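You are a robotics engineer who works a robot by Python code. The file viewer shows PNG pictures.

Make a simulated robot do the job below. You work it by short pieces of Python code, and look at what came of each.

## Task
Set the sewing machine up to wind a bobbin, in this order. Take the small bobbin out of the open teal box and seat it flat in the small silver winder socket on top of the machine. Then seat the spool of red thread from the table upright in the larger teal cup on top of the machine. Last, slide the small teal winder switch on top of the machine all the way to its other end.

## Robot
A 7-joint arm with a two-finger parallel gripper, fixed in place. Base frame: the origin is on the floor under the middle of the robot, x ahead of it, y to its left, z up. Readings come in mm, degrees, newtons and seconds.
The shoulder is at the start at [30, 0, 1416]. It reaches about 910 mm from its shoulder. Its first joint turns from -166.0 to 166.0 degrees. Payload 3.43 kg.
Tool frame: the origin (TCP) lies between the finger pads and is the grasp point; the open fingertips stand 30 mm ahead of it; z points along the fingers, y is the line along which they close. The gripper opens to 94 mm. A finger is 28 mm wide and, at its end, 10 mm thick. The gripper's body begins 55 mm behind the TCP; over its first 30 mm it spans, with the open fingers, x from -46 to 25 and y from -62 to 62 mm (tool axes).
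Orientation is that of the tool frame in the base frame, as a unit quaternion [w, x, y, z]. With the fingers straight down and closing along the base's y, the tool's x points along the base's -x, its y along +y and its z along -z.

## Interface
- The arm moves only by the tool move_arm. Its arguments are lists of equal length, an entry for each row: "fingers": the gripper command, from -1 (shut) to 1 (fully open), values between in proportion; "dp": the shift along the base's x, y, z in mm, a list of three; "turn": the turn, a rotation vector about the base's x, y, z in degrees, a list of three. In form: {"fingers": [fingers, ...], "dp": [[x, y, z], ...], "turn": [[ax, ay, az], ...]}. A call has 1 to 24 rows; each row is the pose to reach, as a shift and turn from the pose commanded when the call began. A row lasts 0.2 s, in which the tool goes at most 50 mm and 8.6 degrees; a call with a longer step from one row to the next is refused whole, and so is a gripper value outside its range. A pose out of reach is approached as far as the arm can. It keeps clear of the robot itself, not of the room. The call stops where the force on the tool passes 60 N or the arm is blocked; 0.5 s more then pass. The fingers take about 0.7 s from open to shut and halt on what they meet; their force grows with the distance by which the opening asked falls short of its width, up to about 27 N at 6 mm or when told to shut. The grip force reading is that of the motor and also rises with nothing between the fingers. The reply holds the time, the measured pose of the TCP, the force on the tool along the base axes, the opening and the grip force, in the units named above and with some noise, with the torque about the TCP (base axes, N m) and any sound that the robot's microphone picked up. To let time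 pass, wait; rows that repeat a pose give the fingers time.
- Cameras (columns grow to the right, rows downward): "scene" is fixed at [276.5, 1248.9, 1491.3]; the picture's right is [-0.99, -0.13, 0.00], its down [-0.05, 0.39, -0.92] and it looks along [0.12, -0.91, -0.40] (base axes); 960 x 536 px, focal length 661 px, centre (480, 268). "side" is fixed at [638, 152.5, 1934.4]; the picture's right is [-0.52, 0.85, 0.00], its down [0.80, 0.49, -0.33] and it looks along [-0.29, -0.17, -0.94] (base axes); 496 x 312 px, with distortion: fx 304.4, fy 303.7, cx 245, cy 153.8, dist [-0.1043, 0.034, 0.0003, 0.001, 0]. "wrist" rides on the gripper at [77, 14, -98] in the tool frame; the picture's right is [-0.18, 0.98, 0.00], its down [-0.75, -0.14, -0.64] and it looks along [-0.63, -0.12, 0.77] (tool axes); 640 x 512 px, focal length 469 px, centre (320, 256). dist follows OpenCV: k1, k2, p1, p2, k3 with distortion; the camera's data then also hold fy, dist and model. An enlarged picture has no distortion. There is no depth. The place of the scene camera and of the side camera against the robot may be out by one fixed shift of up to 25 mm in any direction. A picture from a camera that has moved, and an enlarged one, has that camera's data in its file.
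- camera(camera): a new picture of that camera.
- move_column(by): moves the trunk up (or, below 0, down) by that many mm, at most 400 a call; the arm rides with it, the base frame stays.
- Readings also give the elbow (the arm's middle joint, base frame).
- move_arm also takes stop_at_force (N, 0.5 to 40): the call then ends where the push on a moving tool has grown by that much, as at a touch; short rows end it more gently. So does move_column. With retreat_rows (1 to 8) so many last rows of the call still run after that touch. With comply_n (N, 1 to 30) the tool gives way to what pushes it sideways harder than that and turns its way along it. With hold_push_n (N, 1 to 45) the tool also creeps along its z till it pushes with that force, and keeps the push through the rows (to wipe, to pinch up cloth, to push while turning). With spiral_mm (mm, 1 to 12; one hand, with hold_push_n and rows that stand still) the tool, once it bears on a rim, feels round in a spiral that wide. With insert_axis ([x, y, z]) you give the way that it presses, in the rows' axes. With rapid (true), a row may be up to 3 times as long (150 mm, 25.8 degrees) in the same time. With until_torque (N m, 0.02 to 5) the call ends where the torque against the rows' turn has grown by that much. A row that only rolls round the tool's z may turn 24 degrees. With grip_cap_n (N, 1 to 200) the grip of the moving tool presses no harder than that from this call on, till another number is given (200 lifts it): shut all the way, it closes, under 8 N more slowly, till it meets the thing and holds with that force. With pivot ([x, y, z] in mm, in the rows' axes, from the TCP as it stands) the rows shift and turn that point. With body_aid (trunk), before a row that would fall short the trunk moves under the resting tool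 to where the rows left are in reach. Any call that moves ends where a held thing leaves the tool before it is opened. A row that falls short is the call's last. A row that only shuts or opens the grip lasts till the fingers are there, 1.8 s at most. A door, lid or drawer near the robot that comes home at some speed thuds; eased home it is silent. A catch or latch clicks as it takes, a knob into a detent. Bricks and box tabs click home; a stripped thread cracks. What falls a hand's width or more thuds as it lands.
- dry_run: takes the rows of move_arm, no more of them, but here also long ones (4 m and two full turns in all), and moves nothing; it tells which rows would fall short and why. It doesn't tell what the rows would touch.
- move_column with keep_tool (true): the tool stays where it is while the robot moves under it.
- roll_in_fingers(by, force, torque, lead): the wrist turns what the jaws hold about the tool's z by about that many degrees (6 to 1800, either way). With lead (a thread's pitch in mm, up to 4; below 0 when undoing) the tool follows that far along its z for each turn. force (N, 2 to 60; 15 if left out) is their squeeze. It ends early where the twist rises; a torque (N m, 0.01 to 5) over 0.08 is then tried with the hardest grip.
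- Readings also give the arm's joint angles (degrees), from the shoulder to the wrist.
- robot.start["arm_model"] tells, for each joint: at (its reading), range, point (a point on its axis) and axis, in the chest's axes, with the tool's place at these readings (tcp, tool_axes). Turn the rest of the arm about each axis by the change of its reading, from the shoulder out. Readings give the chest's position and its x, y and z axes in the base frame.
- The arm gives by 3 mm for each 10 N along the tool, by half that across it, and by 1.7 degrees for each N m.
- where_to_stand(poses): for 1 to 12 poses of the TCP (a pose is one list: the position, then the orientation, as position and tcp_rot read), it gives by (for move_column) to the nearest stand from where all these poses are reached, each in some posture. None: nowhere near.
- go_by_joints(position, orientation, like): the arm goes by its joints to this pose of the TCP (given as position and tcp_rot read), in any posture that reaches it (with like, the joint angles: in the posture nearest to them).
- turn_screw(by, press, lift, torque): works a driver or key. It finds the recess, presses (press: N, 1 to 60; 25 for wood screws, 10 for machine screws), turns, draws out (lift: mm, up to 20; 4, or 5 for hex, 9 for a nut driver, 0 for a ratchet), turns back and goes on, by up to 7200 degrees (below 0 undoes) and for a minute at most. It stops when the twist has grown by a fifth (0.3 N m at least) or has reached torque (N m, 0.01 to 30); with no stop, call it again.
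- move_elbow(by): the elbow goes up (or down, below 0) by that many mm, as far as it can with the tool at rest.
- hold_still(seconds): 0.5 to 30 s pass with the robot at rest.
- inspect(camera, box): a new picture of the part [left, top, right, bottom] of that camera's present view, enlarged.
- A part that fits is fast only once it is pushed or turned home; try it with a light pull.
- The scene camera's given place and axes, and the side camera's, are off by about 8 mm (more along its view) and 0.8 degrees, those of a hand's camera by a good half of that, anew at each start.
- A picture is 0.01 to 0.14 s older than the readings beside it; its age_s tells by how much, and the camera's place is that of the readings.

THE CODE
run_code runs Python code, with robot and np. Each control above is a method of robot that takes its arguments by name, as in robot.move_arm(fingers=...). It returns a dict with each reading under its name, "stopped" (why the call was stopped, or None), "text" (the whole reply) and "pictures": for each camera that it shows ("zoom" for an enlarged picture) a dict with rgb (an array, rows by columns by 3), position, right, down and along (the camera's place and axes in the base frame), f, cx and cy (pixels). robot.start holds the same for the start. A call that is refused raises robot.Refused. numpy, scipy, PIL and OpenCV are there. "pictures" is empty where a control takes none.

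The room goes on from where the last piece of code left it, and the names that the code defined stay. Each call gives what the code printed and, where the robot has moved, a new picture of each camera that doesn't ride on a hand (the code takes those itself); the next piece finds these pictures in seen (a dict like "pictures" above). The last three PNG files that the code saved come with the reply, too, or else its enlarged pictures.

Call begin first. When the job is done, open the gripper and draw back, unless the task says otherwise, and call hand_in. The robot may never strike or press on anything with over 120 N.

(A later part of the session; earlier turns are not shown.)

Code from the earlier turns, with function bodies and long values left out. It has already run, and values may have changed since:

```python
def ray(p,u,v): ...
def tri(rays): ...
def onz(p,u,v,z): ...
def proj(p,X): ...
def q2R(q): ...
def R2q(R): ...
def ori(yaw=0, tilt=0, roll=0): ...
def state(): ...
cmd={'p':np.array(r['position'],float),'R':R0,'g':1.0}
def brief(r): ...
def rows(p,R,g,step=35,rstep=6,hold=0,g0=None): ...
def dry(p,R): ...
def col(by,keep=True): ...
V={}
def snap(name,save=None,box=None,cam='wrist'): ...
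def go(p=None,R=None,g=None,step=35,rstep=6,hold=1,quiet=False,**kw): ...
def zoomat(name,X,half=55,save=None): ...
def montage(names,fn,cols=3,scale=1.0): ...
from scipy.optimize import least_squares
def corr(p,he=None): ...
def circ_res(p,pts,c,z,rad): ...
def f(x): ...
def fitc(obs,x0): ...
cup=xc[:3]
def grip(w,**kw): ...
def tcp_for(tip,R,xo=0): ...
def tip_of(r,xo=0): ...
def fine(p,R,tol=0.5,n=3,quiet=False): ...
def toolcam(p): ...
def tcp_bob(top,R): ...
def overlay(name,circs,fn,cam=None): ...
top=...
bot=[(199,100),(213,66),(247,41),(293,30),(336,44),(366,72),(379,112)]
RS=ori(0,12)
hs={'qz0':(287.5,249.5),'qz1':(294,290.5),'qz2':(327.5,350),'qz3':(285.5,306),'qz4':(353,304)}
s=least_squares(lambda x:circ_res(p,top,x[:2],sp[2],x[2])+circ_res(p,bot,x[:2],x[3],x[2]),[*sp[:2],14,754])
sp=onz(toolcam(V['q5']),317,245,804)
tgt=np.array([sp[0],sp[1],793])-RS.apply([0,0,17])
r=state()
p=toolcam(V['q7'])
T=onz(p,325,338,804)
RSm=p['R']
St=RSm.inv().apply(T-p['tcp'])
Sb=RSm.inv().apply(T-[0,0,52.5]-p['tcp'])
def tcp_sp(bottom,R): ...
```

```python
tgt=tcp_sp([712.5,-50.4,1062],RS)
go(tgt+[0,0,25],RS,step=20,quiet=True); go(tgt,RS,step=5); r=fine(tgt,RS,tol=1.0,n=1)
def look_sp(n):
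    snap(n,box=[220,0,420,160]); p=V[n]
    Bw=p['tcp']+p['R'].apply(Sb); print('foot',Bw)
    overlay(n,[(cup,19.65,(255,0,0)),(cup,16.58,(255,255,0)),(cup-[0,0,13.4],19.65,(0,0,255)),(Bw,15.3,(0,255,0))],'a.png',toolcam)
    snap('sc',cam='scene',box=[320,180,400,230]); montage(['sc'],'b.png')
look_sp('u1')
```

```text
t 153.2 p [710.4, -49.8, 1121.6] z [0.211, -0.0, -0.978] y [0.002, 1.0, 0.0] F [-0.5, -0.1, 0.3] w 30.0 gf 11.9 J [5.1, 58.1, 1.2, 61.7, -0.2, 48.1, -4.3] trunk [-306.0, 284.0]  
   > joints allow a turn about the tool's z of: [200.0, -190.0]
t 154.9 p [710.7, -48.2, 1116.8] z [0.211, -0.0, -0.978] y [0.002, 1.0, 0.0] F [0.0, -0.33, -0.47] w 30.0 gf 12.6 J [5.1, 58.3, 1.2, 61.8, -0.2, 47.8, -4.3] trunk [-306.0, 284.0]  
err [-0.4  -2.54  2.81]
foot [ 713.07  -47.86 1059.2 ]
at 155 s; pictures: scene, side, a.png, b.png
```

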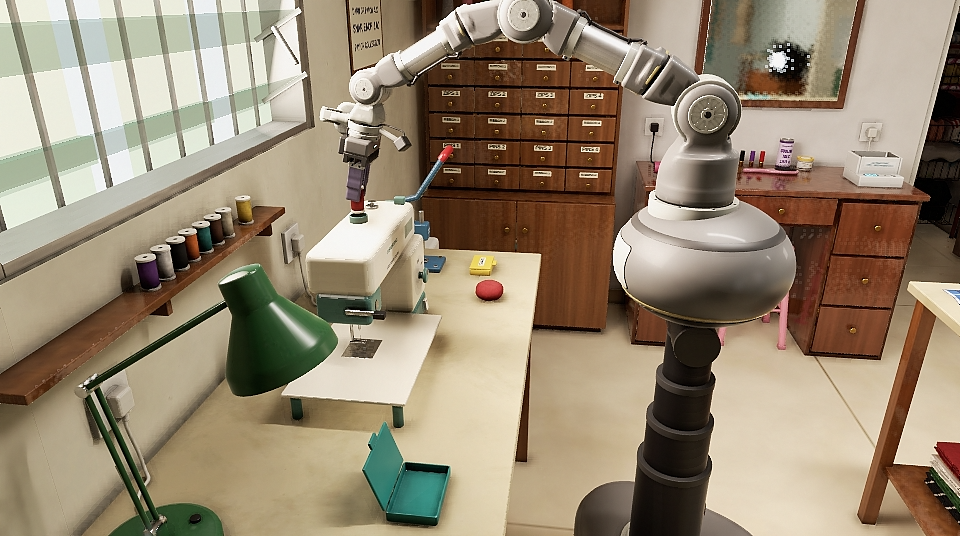

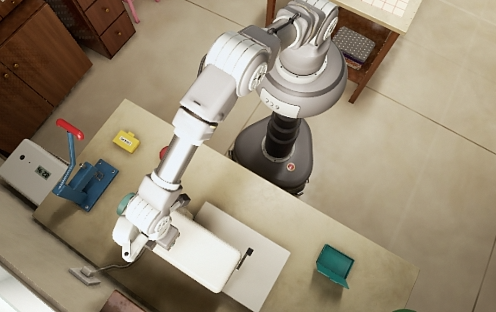

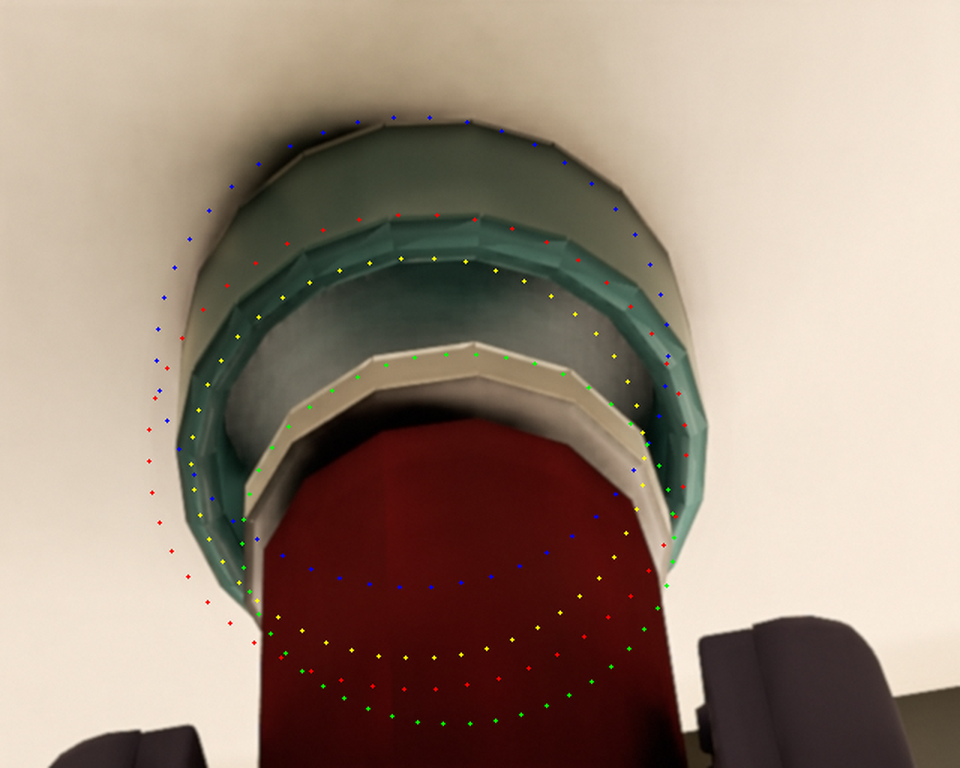

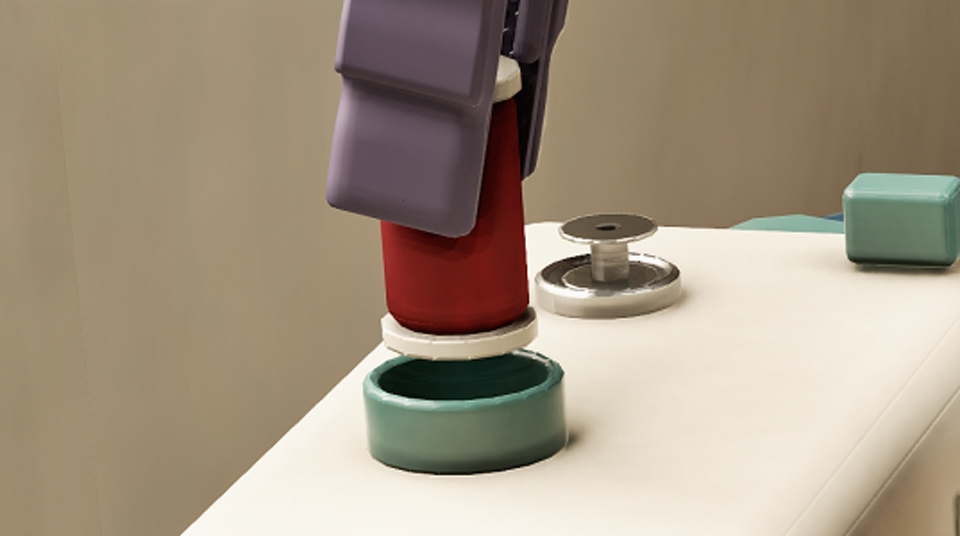

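```python
go(cmd['p']+[0,-0.5,-5],step=1.5); r=state(); brief(r)
look_sp('u2')
```

```text
t 155.9 p [711.5, -49.9, 1112.8] z [0.211, -0.0, -0.978] y [0.002, 1.0, 0.0] F [0.7, -0.7, 0.0] w 30.0 gf 11.5 J [5.2, 58.8, 1.2, 61.7, -0.2, 47.4, -4.4] trunk [-306.0, 284.0]  
   > joints allow a turn about the tool's z of: [200.0, -190.0]
t 156.4 p [711.4, -49.9, 1112.8] z [0.211, -0.0, -0.978] y [0.002, 1.0, 0.0] F [-0.05, 0.21, -0.05] w 30.0 gf 12.6 J [5.2, 58.8, 1.2, 61.7, -0.2, 47.4, -4.4] trunk [-306.0, 284.0]  
foot [ 713.77  -49.56 1055.2 ]
at 156 s; pictures: scene, side, a.png, b.png
```

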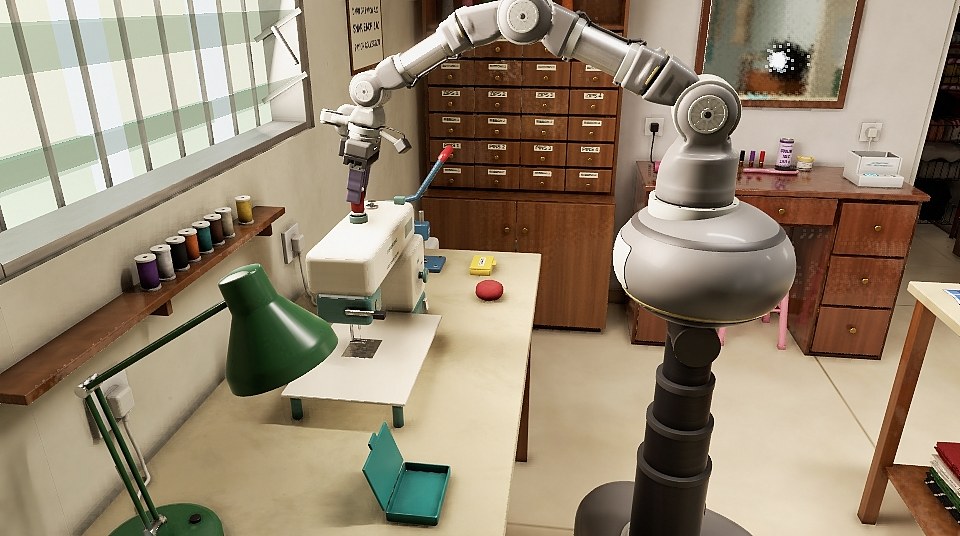

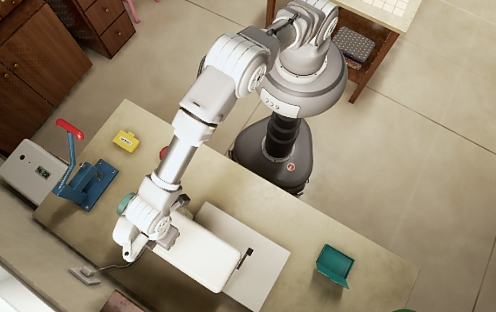

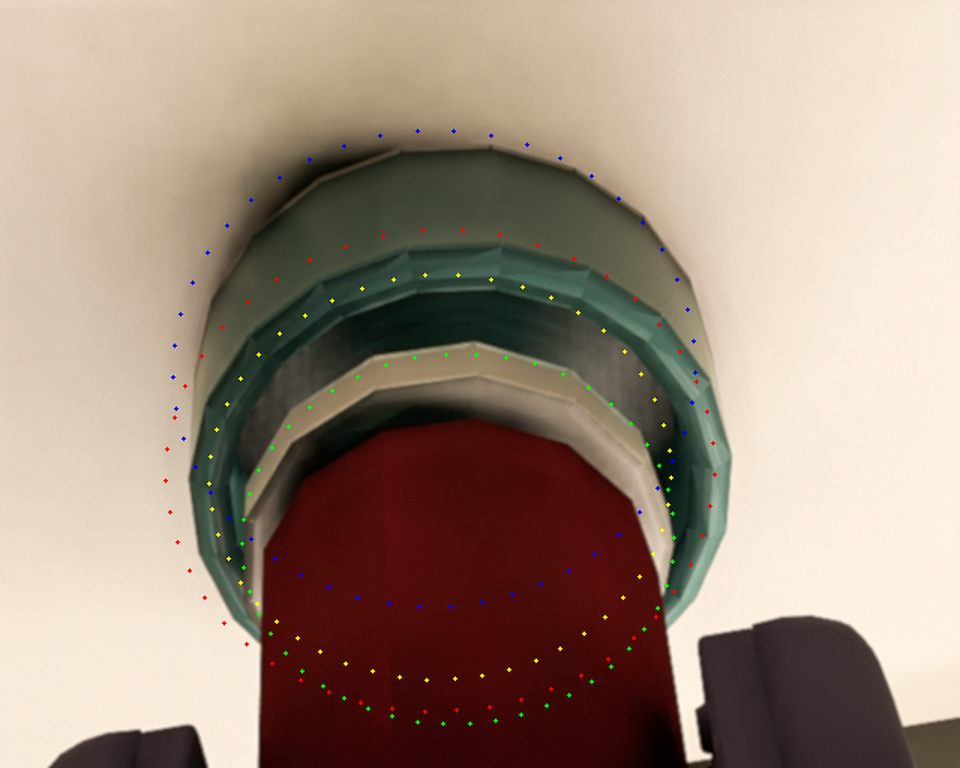

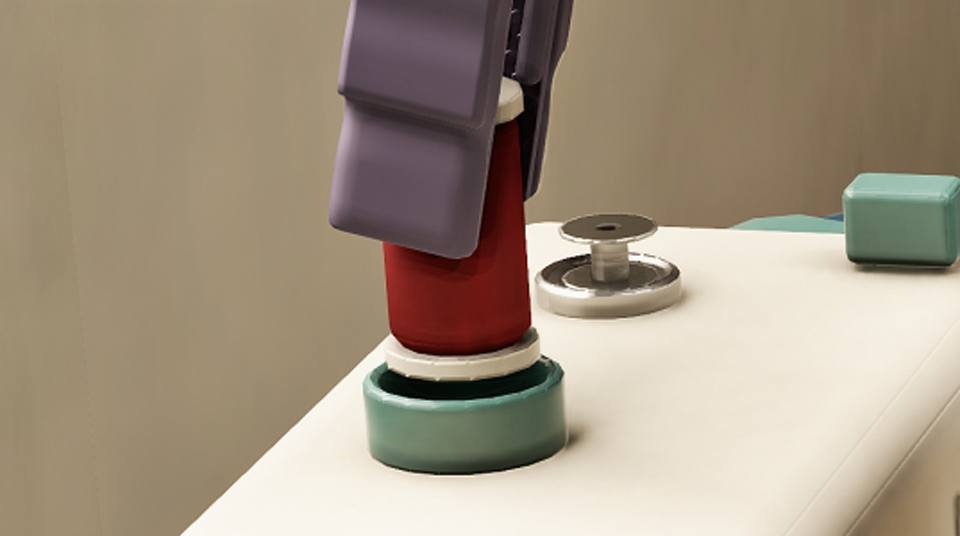

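```python
r=go(cmd['p']+[0,0,-20],step=0.9,stop_at_force=3.0); r=state(); brief(r)
look_sp('u3')
```

```text
!! off by [ 0.91 -1.87 -5.29] stopped in row 20: the force on the tool changed by as much as was asked; the commanded pose now lies on the row's line, as far along as the tool got
t 160.9 p [709.4, -50.3, 1098.0] z [0.211, -0.0, -0.978] y [0.002, 1.0, 0.0] F [-1.3, -0.9, 1.9] w 29.9 gf 12.4 J [5.1, 60.0, 1.2, 61.9, -0.2, 46.1, -4.4] trunk [-305.0, 285.0] STOP stopped in row 20: the force on the tool changed by as much as was asked; the commanded pose now lies on the row's line, as far along as the tool got
   > joints allow a turn about the tool's z of: [200.0, -190.0]
   > stopped in row 20: the force on the tool changed by as much as was asked; the commanded pose now lies on the row's line, as far along as the tool got
t 161.4 p [709.5, -50.3, 1098.0] z [0.211, -0.0, -0.978] y [0.002, 1.0, 0.0] F [-0.21, 0.09, 1.14] w 29.9 gf 12.5 J [5.1, 60.0, 1.2, 61.9, -0.2, 46.1, -4.4] trunk [-305.0, 285.0]  
foot [ 711.87  -49.96 1040.4 ]
at 161 s; pictures: scene, side, a.png, b.png
```

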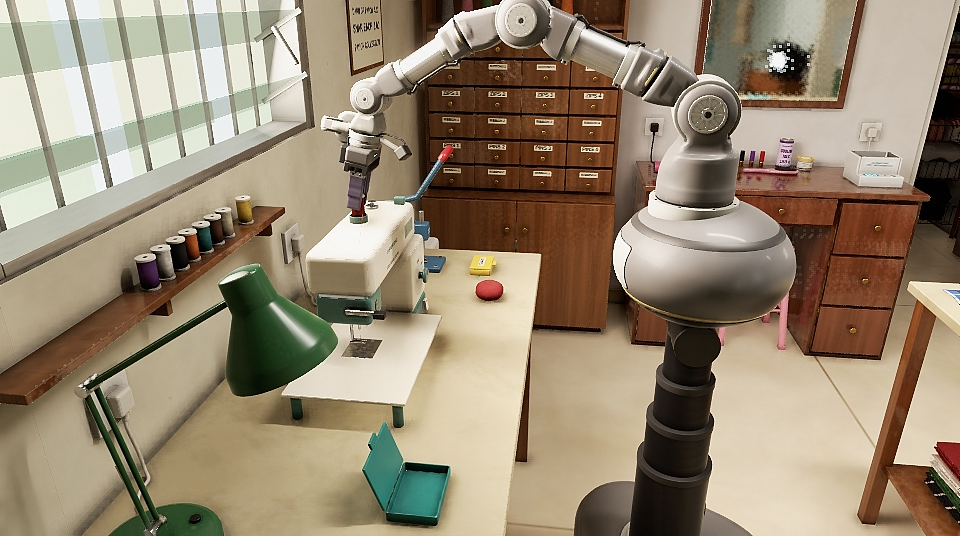

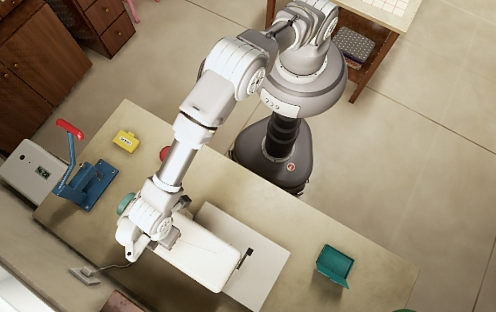

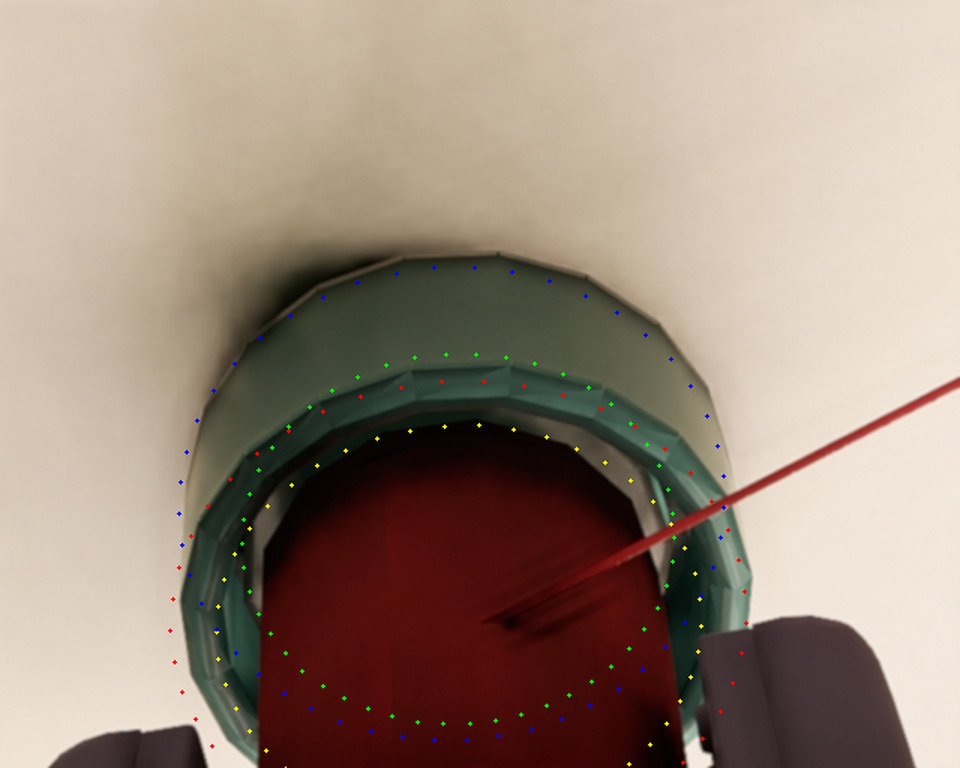

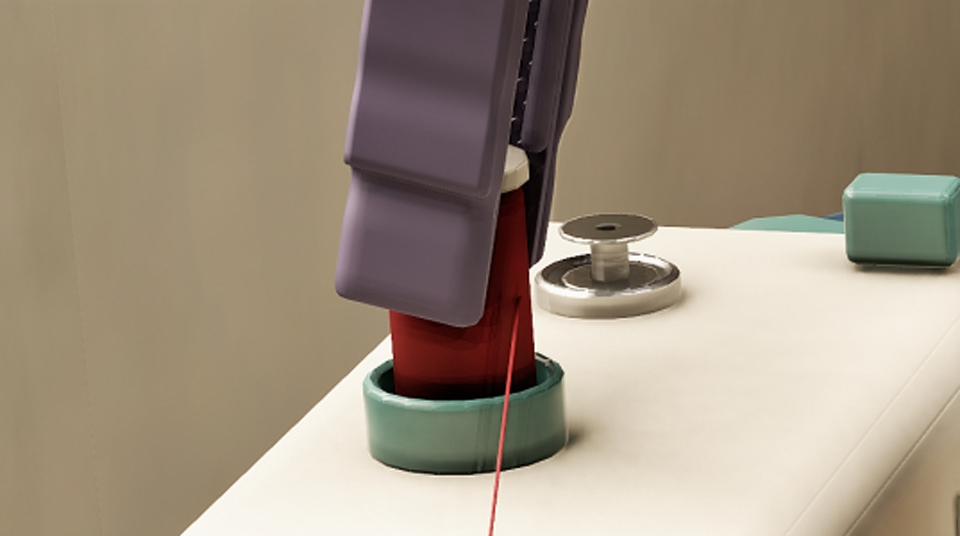

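```python
grip(35); grip(56)
go(cmd['p']+[-3,0,25],step=5,quiet=True)
go(cmd['p']+[-12,0,35],step=10); 
go([660,-110,1160],RS,g=1.0,step=15); state()
snap('u4','a.png'); snap('sc',cam='scene',box=[300,170,430,270]); montage(['sc'],'b.png')
```

```text
t 163.7 p [710.6, -51.0, 1098.2] z [0.209, -0.0, -0.978] y [0.002, 1.0, 0.0] F [0.04, 0.14, -0.01] w 34.8 gf 0.1 J [5.2, 60.0, 1.2, 61.8, -0.2, 46.2, -4.5] trunk [-305.0, 285.0]  
t 165.2 p [710.9, -52.3, 1098.3] z [0.209, -0.0, -0.978] y [0.002, 1.0, 0.0] F [0.01, 0.1, -0.03] w 55.8 gf 0.0 J [5.2, 60.0, 1.2, 61.7, -0.2, 46.3, -4.5] trunk [-305.0, 285.0]  
t 168.0 p [695.8, -51.2, 1158.7] z [0.209, -0.0, -0.978] y [0.002, 1.0, 0.0] F [-0.4, -0.6, 0.1] w 55.8 gf 0.0 J [5.4, 52.7, 1.3, 65.6, -0.1, 49.7, -4.5] trunk [-305.0, 285.0]  
   > joints allow a turn about the tool's z of: [200.0, -190.0]
t 169.7 p [661.7, -111.3, 1160.6] z [0.209, -0.0, -0.978] y [0.002, 1.0, 0.0] F [-1.0, -0.1, 0.5] w 93.8 gf 0.1 J [12.0, 48.0, 2.3, 74.6, 0.6, 45.6, -10.9] trunk [-305.0, 285.0]  
   > joints allow a turn about the tool's z of: [210.0, -190.0]
at 170 s; pictures: scene, side, a.png, b.png
```

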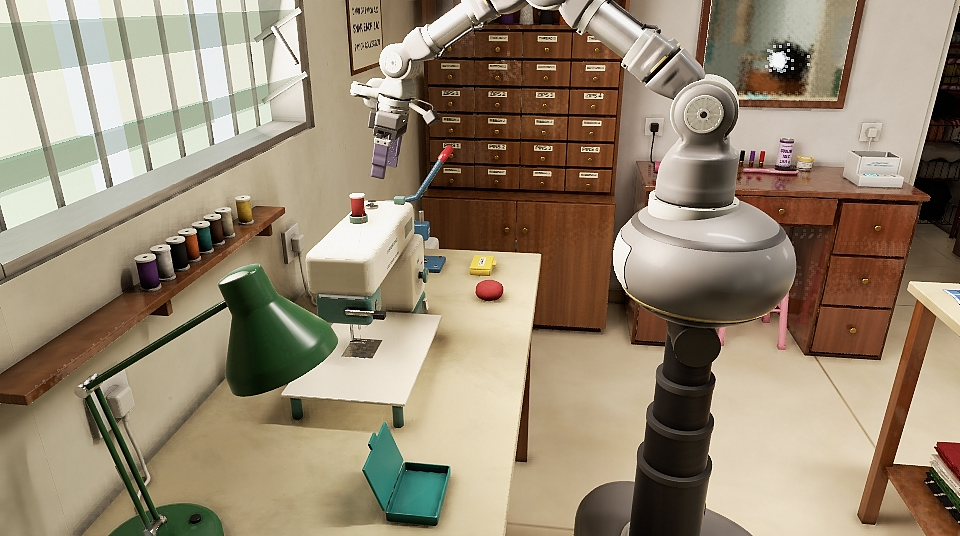

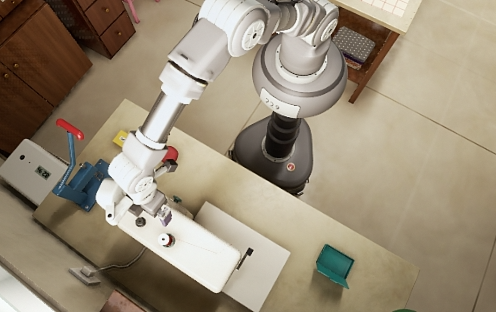

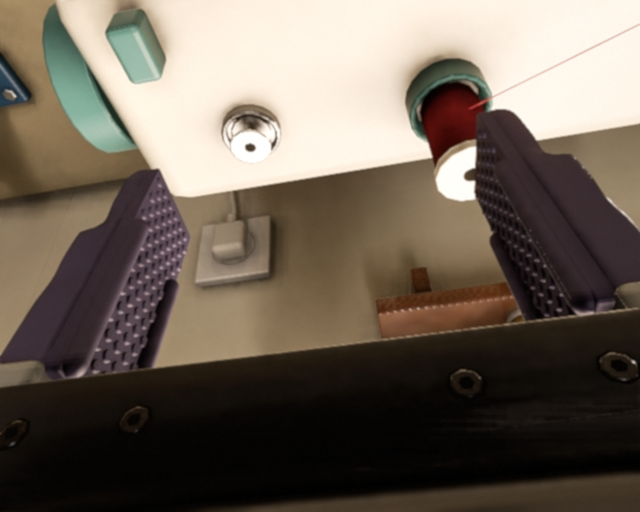

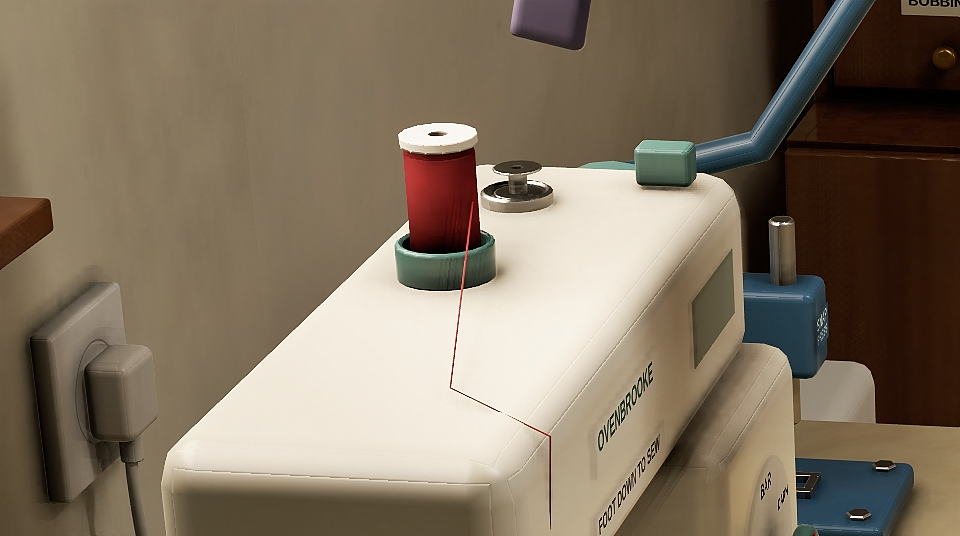

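```python
RW=ori(0,0)
dry([656,-182,1072],RW); dry([680,-182,1072],RW)
go([656,-182,1130],RW,g=34/47-1,step=15,quiet=True)
go([656,-182,1094],RW,step=8); r=fine([656,-182,1094],RW,tol=1.0,n=2)
def look_sw(n):
    snap(n,box=[195,50,445,250]); snap(n+'s',cam='scene',box=[360,175,440,225]); montage([n],'a.png'); montage([n+'s'],'b.png')
look_sw('w0')
print(proj(toolcam(V['w0']),[[645,-189,1052],[645,-175,1052],[667,-175,1052],[667,-189,1052]]))
```

```text
every row is in reach
every row is in reach
t 174.0 p [657.3, -184.0, 1095.1] z [0.0, 0.0, -1.0] y [0.002, 1.0, 0.0] F [-0.1, 0.4, -0.1] w 33.4 gf 0.0 J [16.7, 62.7, 0.9, 56.0, -0.9, 61.3, -15.8] trunk [-305.0, 285.0]  
   > joints allow a turn about the tool's z of: [210.0, -180.0]
t 176.6 p [657.4, -180.5, 1094.6] z [0.0, 0.0, -1.0] y [-0.008, 1.0, 0.0] F [0.42, -0.31, 0.16] w 33.4 gf 0.2 J [16.5, 62.6, 1.0, 56.4, -1.0, 61.1, -16.0] trunk [-305.0, 285.0]  
err [-1.4 -1.5 -0.6]
[[234.5  206.39]
 [346.61 187.35]
 [372.99 341.06]
 [270.27 357.03]]
at 177 s; pictures: scene, side, a.png, b.png
```

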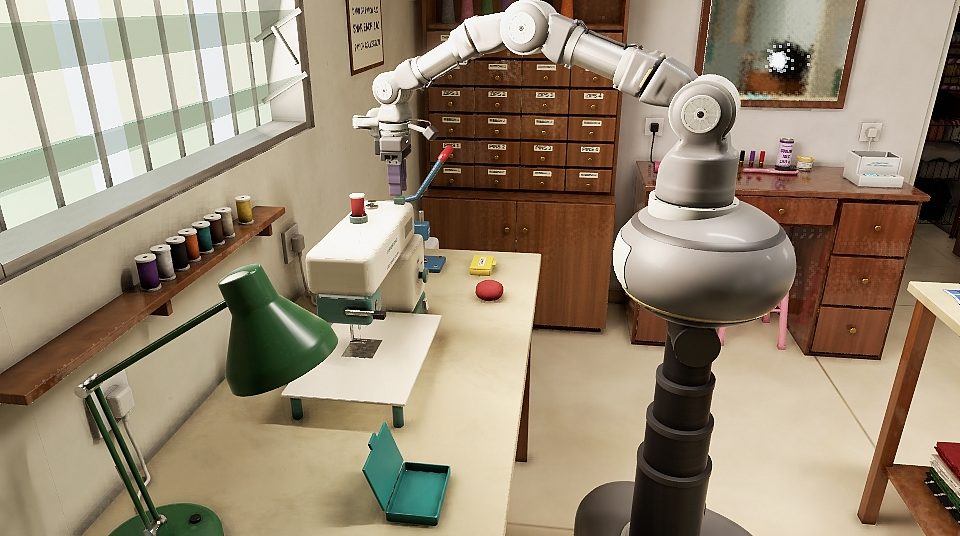

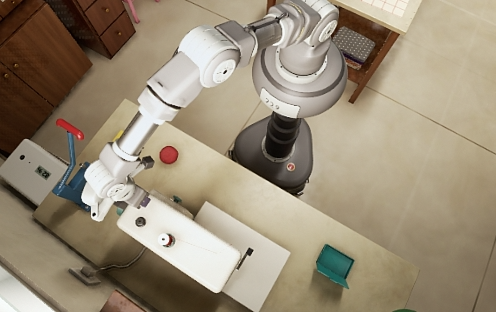

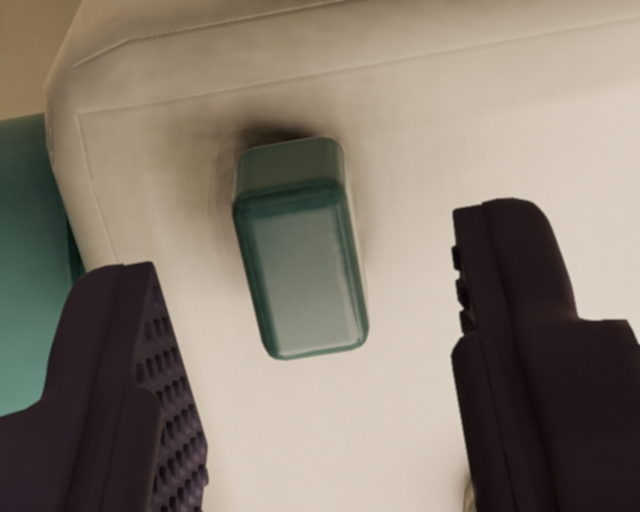

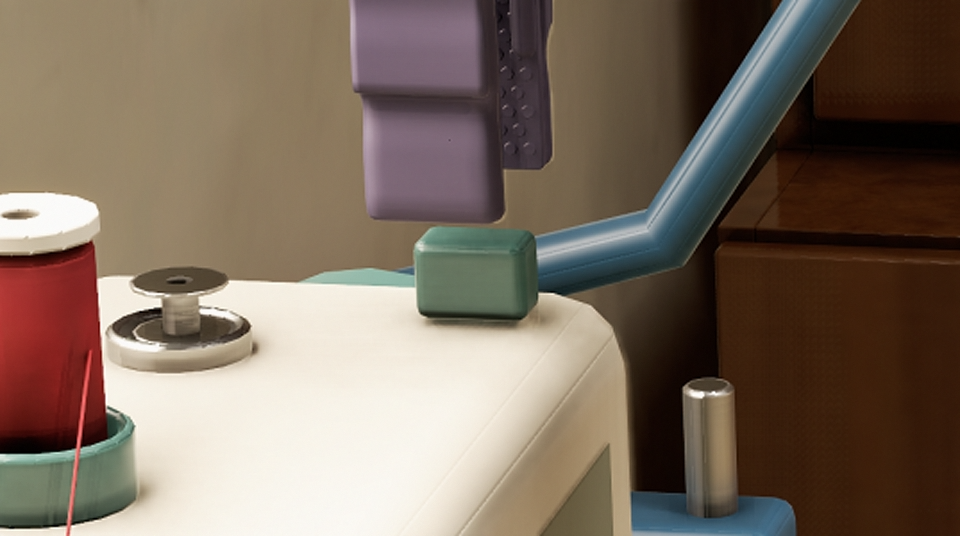

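```python
r=go(cmd['p']+[-1,-1,-21.5],step=3,stop_at_force=3.0); r=state(); brief(r)
snap('w1',box=[195,50,445,250])
for i in range(7):
    r=go(cmd['p']+[0,3,0],step=0.75,stop_at_force=6.0,hold=2,quiet=True)
    print(r['position'],r.get('mean force',r['force']),r['stopped'],[l for l in r['text'].split('\n') if 'sound' in l or 'hear' in l])
    if r['stopped'] or np.linalg.norm(r['force'])>6: break
r=state(); brief(r); look_sw('w2'); montage(['w1','w2'],'a.png')
```

```text
t 178.6 p [656.4, -180.2, 1071.0] z [0.0, 0.0, -1.0] y [-0.008, 1.0, 0.0] F [-0.3, -0.1, -0.7] w 33.4 gf 0.0 J [16.5, 64.3, 1.0, 56.7, -1.0, 59.0, -16.0] trunk [-305.0, 285.0]  
   > joints allow a turn about the tool's z of: [210.0, -180.0]
t 179.1 p [656.3, -180.6, 1071.2] z [0.0, 0.0, -1.0] y [-0.008, 1.0, 0.0] F [0.29, -0.29, -0.05] w 33.4 gf 0.1 J [16.6, 64.3, 1.0, 56.7, -1.0, 59.0, -16.1] trunk [-305.0, 285.0]  
[657.3, -179.5, 1073.4] [-0.07, -0.27, -0.23] None []
[656.4, -176.2, 1072.2] [0.3, -0.14, 0.37] None []
[656.5, -172.3, 1073.3] [-0.2, -0.48, -0.35] None []
[656.3, -169.5, 1071.3] [-0.04, -0.39, 0.27] None []
[657.4, -167.3, 1071.8] [0.32, -0.07, 0.19] None []
[656.6, -163.5, 1071.8] [0.04, -0.46, -0.31] None []
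[655.7, -161.6, 1073.0] [-0.32, -0.75, -0.61] None []
t 189.4 p [655.7, -161.6, 1073.1] z [0.0, 0.0, -1.0] y [-0.008, 1.0, 0.0] F [0.12, -0.96, -0.34] w 33.6 gf 0.2 J [14.8, 63.2, 0.9, 59.0, -1.0, 57.8, -14.3] trunk [-305.0, 285.0]
at 189 s; pictures: scene, side, b.png, a.png
```

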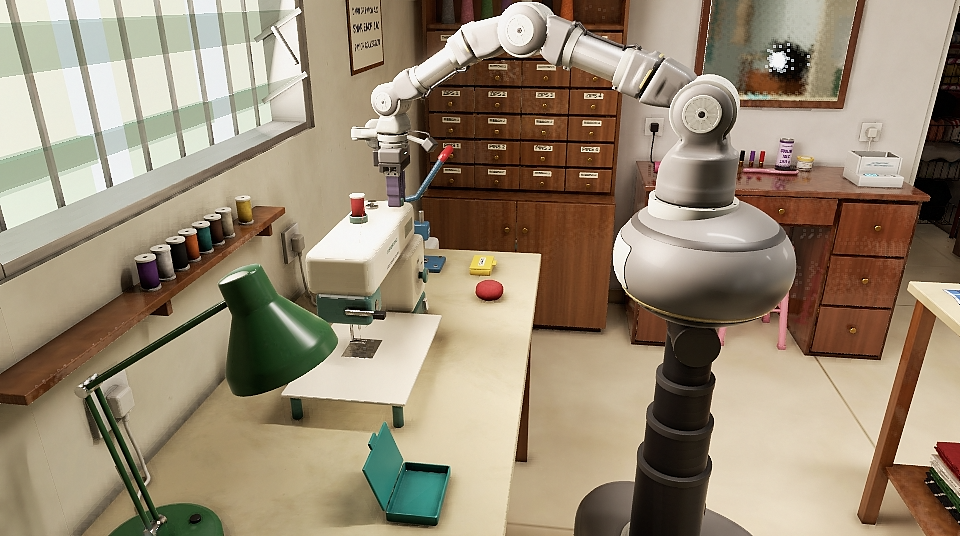

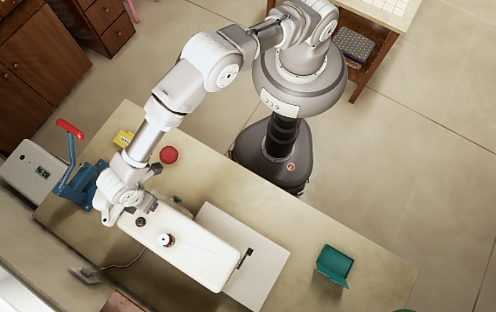

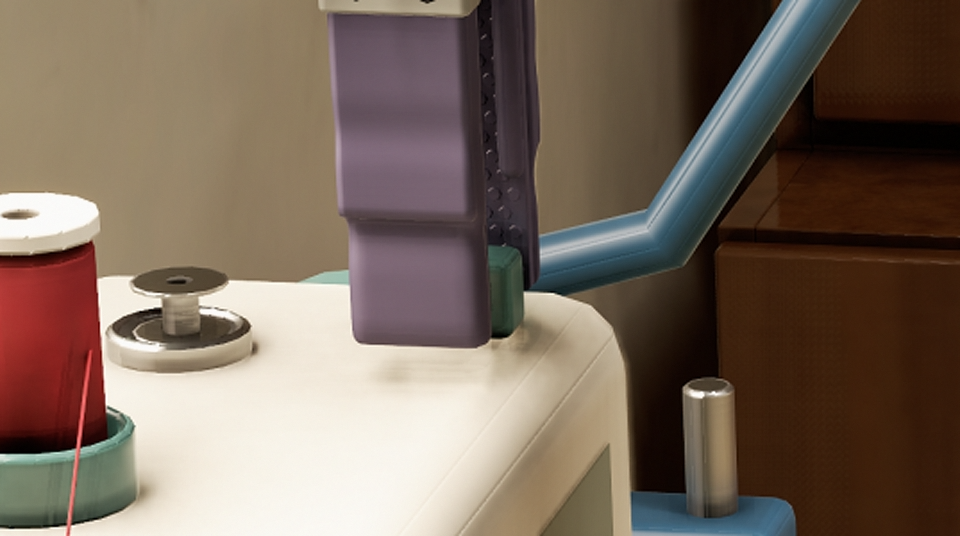

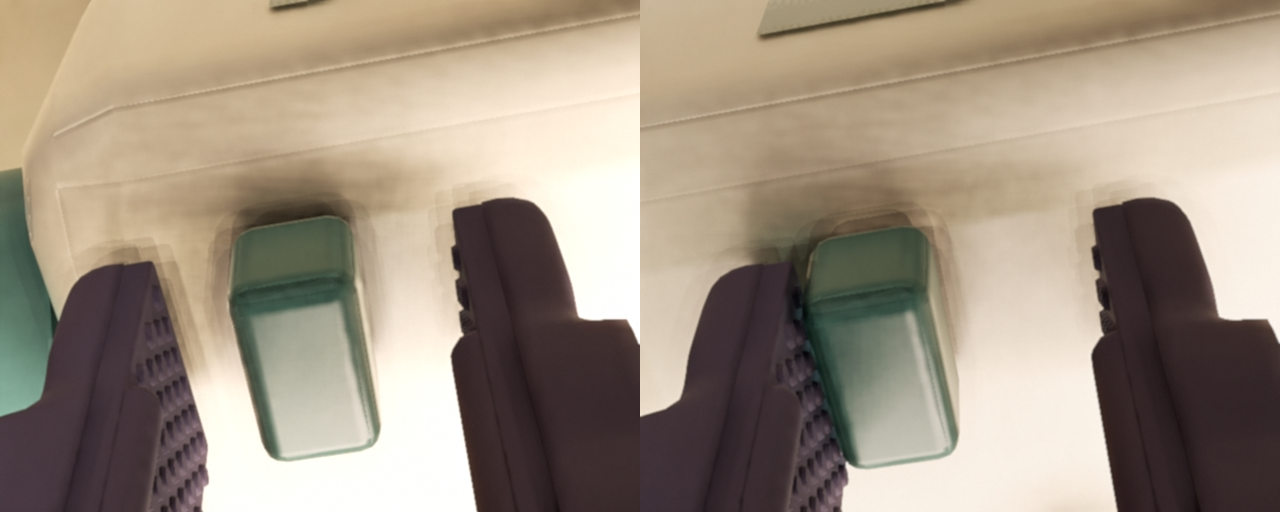

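```python
for i in range(8):
    r=go(cmd['p']+[0,2.5,0],step=0.6,stop_at_force=4.0,hold=2,quiet=True)
    print(r['position'],r.get('mean force',r['force']),r['stopped'])
    if r['stopped'] or np.linalg.norm(r.get('mean force',r['force']))>4: break
r=state(); brief(r); look_sw('w3')
```

```text
[655.8, -159.6, 1073.1] [-0.14, -0.45, -0.34] None
[656.6, -154.8, 1072.7] [0.06, -0.78, 0.37] None
[656.2, -153.7, 1072.2] [0.38, -0.07, 0.13] None
[657.3, -149.5, 1073.1] [-0.03, -0.65, -0.36] None
[656.0, -148.0, 1072.7] [0.14, -1.13, -0.1] None
!! off by [-0.6  3.1 -0.7] stopped in row 7: the force on the tool changed by as much as was asked; the commanded pose now lies on the row's line, as far along as the tool got
[656.0, -147.6, 1072.1] [0.72, -4.02, -2.07] stopped in row 7: the force on the tool changed by as much as was asked; the commanded pose now lies on the row's line, as far along as the tool got
t 200.0 p [656.0, -147.6, 1072.1] z [0.0, -0.002, -1.0] y [-0.008, 1.0, -0.002] F [0.21, -3.08, 1.41] w 33.9 gf 0.8 J [13.6, 62.6, 0.8, 60.5, -1.0, 56.9, -13.1] trunk [-305.0, 285.0]
at 200 s; pictures: scene, side, a.png, b.png
```

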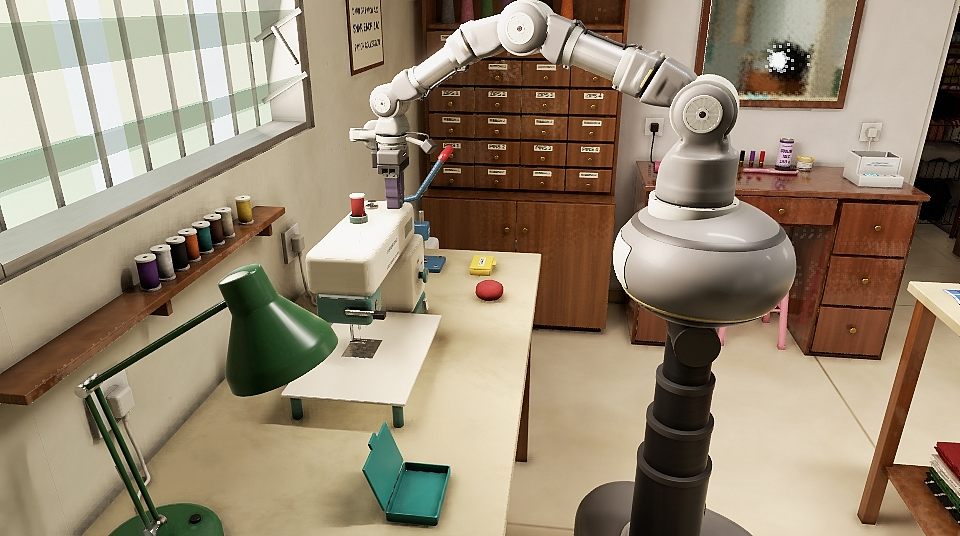

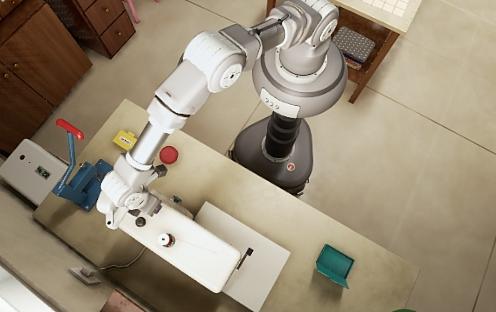

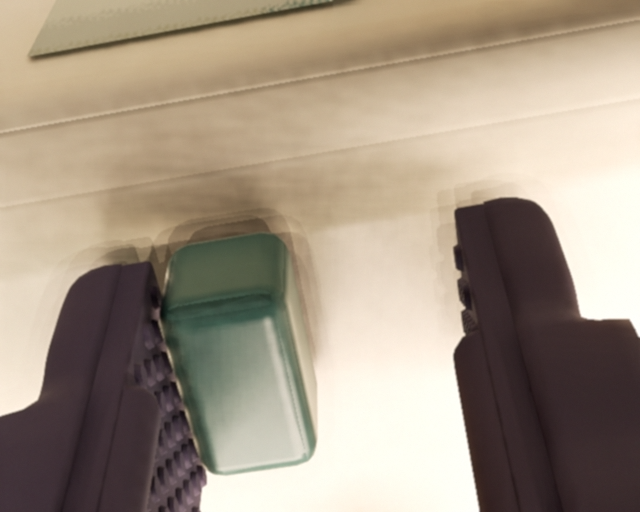

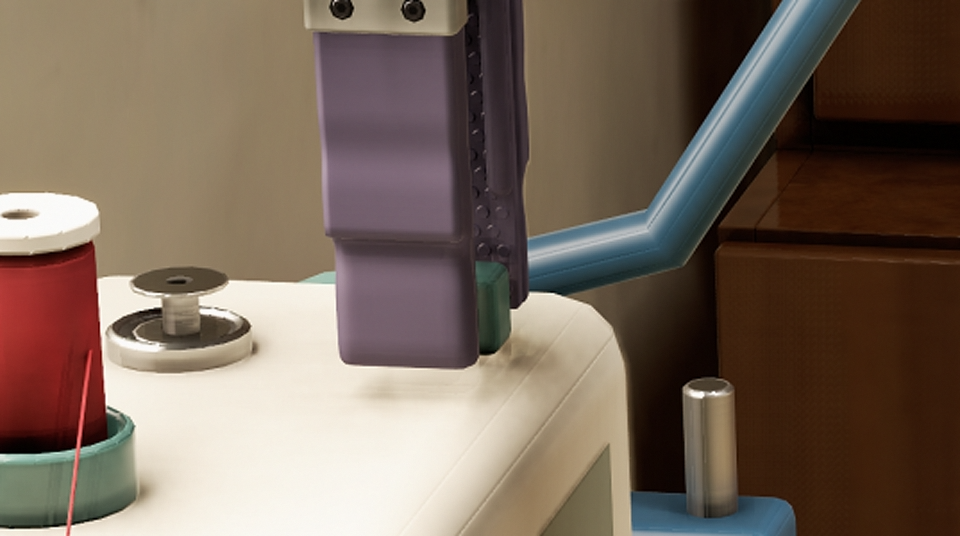

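```python
r=go(cmd['p']+[0,3,0],step=0.4,stop_at_force=5.0,hold=2); r=state(); brief(r)
snap('w4s',cam='scene',box=[360,175,440,225])
go(cmd['p']+[0,-7,0],step=1.5); 
go(cmd['p']+[0,0,25],step=5,quiet=True); state()
snap('w5s',cam='scene',box=[360,175,440,225]); snap('w5',box=[195,50,445,250])
montage(['w3s','w4s','w5s','w0s'],'a.png',2); montage(['w5'],'b.png')
```

```text
t 202.2 p [656.1, -147.3, 1072.1] z [0.0, -0.004, -1.0] y [-0.006, 1.0, -0.004] F [-0.32, -4.91, 1.06] w 34.4 gf 2.5 J [13.5, 62.6, 0.7, 60.5, -1.1, 56.9, -13.0] trunk [-305.0, 285.0]  
   > joints allow a turn about the tool's z of: [210.0, -180.0]
t 202.7 p [656.1, -147.3, 1072.1] z [0.0, -0.004, -1.0] y [-0.006, 1.0, -0.004] F [0.56, -4.79, 0.99] w 34.4 gf 2.0 J [13.5, 62.6, 0.7, 60.5, -1.1, 56.9, -13.0] trunk [-305.0, 285.0]  
t 204.5 p [656.4, -152.3, 1073.0] z [0.0, 0.0, -1.0] y [-0.006, 1.0, 0.0] F [0.2, -0.3, 0.2] w 33.3 gf 0.0 J [14.1, 62.9, 0.9, 59.7, -0.9, 57.5, -13.6] trunk [-305.0, 285.0]  
   > joints allow a turn about the tool's z of: [210.0, -180.0]
at 206 s; pictures: scene, side, a.png, b.png
```

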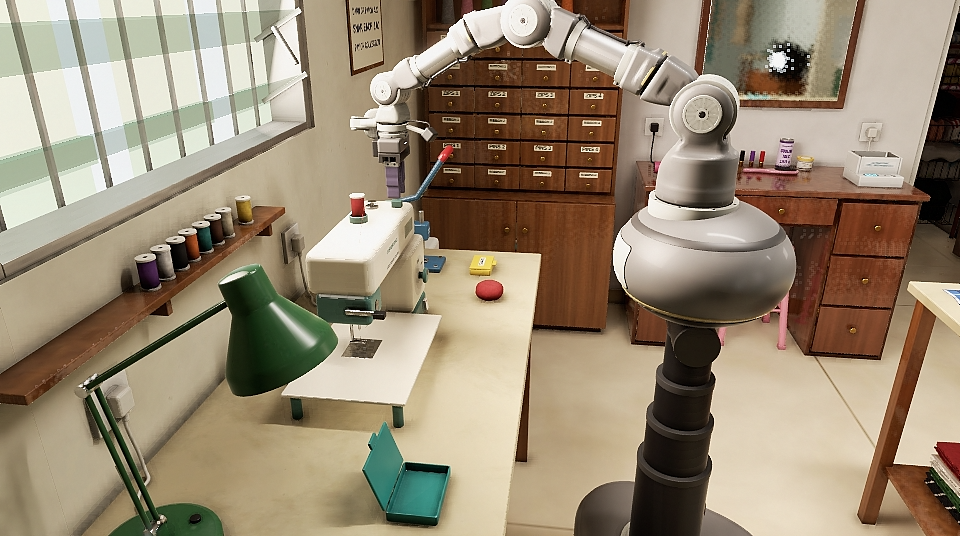

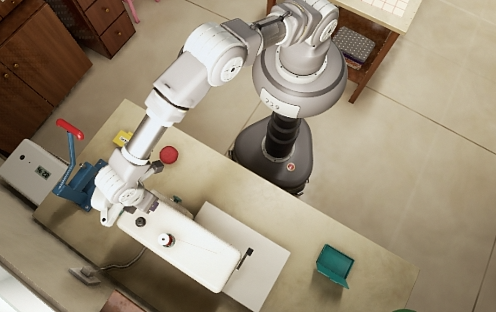

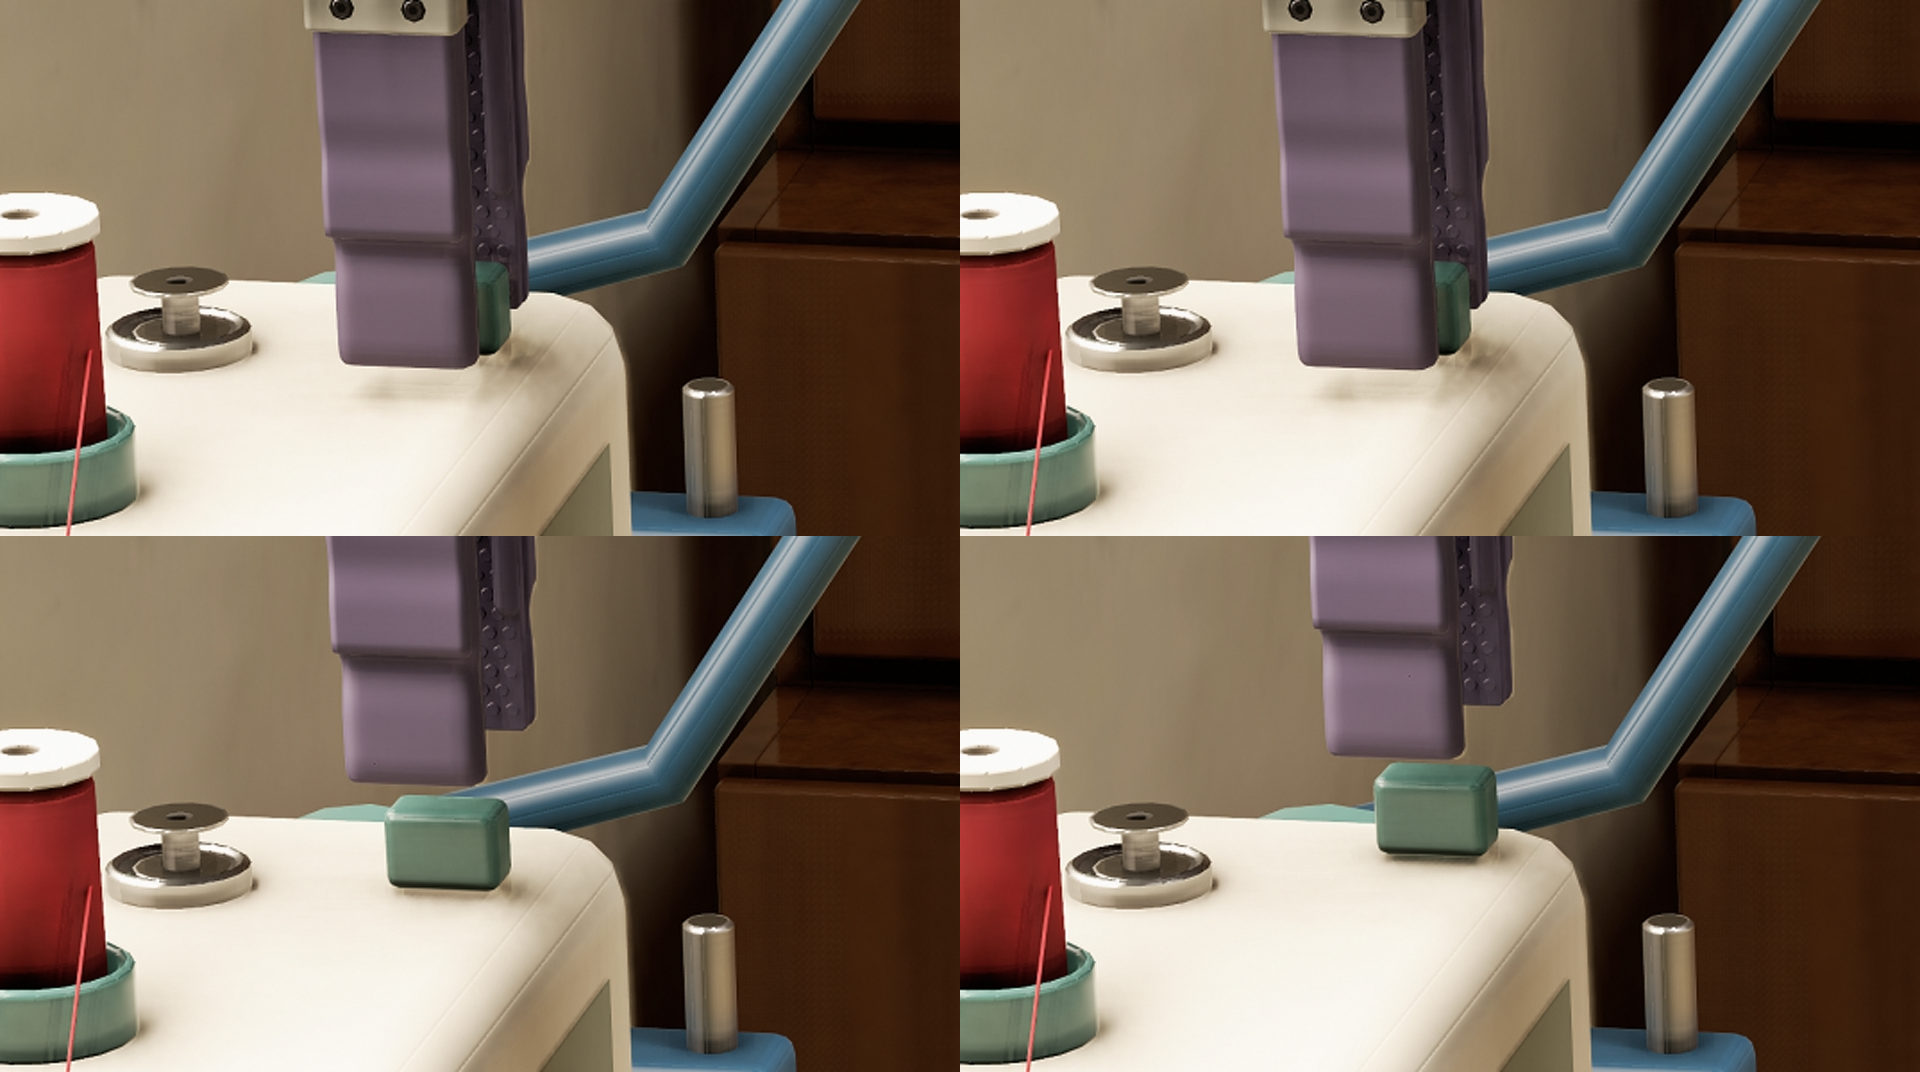

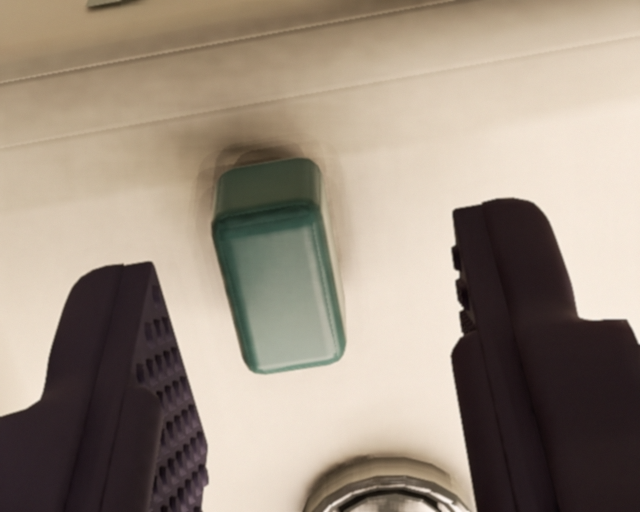

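```python
go([640,-155,1160],RW,step=15,quiet=True)
go([600,-125,1180],RW,g=1.0,step=20,quiet=True); state(); snap('f0')
go([400,-200,1250],RW,step=30); robot.hold_still(seconds=2)
snap('f1',cam='scene',box=[320,175,440,240]); snap('f2',cam='side',box=[105,175,225,265])
montage(['f0'],'a.png'); montage(['f1'],'b.png'); montage(['f2'],'c.png')
```

```text
t 211.4 p [400.9, -199.5, 1251.9] z [0.004, -0.0, -1.0] y [0.002, 1.0, 0.0] F [0.0, 0.7, -0.8] w 93.8 gf 0.0 J [27.2, 15.2, -1.4, 113.1, 0.6, 51.4, -28.9] trunk [-305.0, 285.0]  
   > joints allow a turn about the tool's z of: [260.0, -200.0]
at 213 s; pictures: scene, side, a.png, b.png, c.png
```

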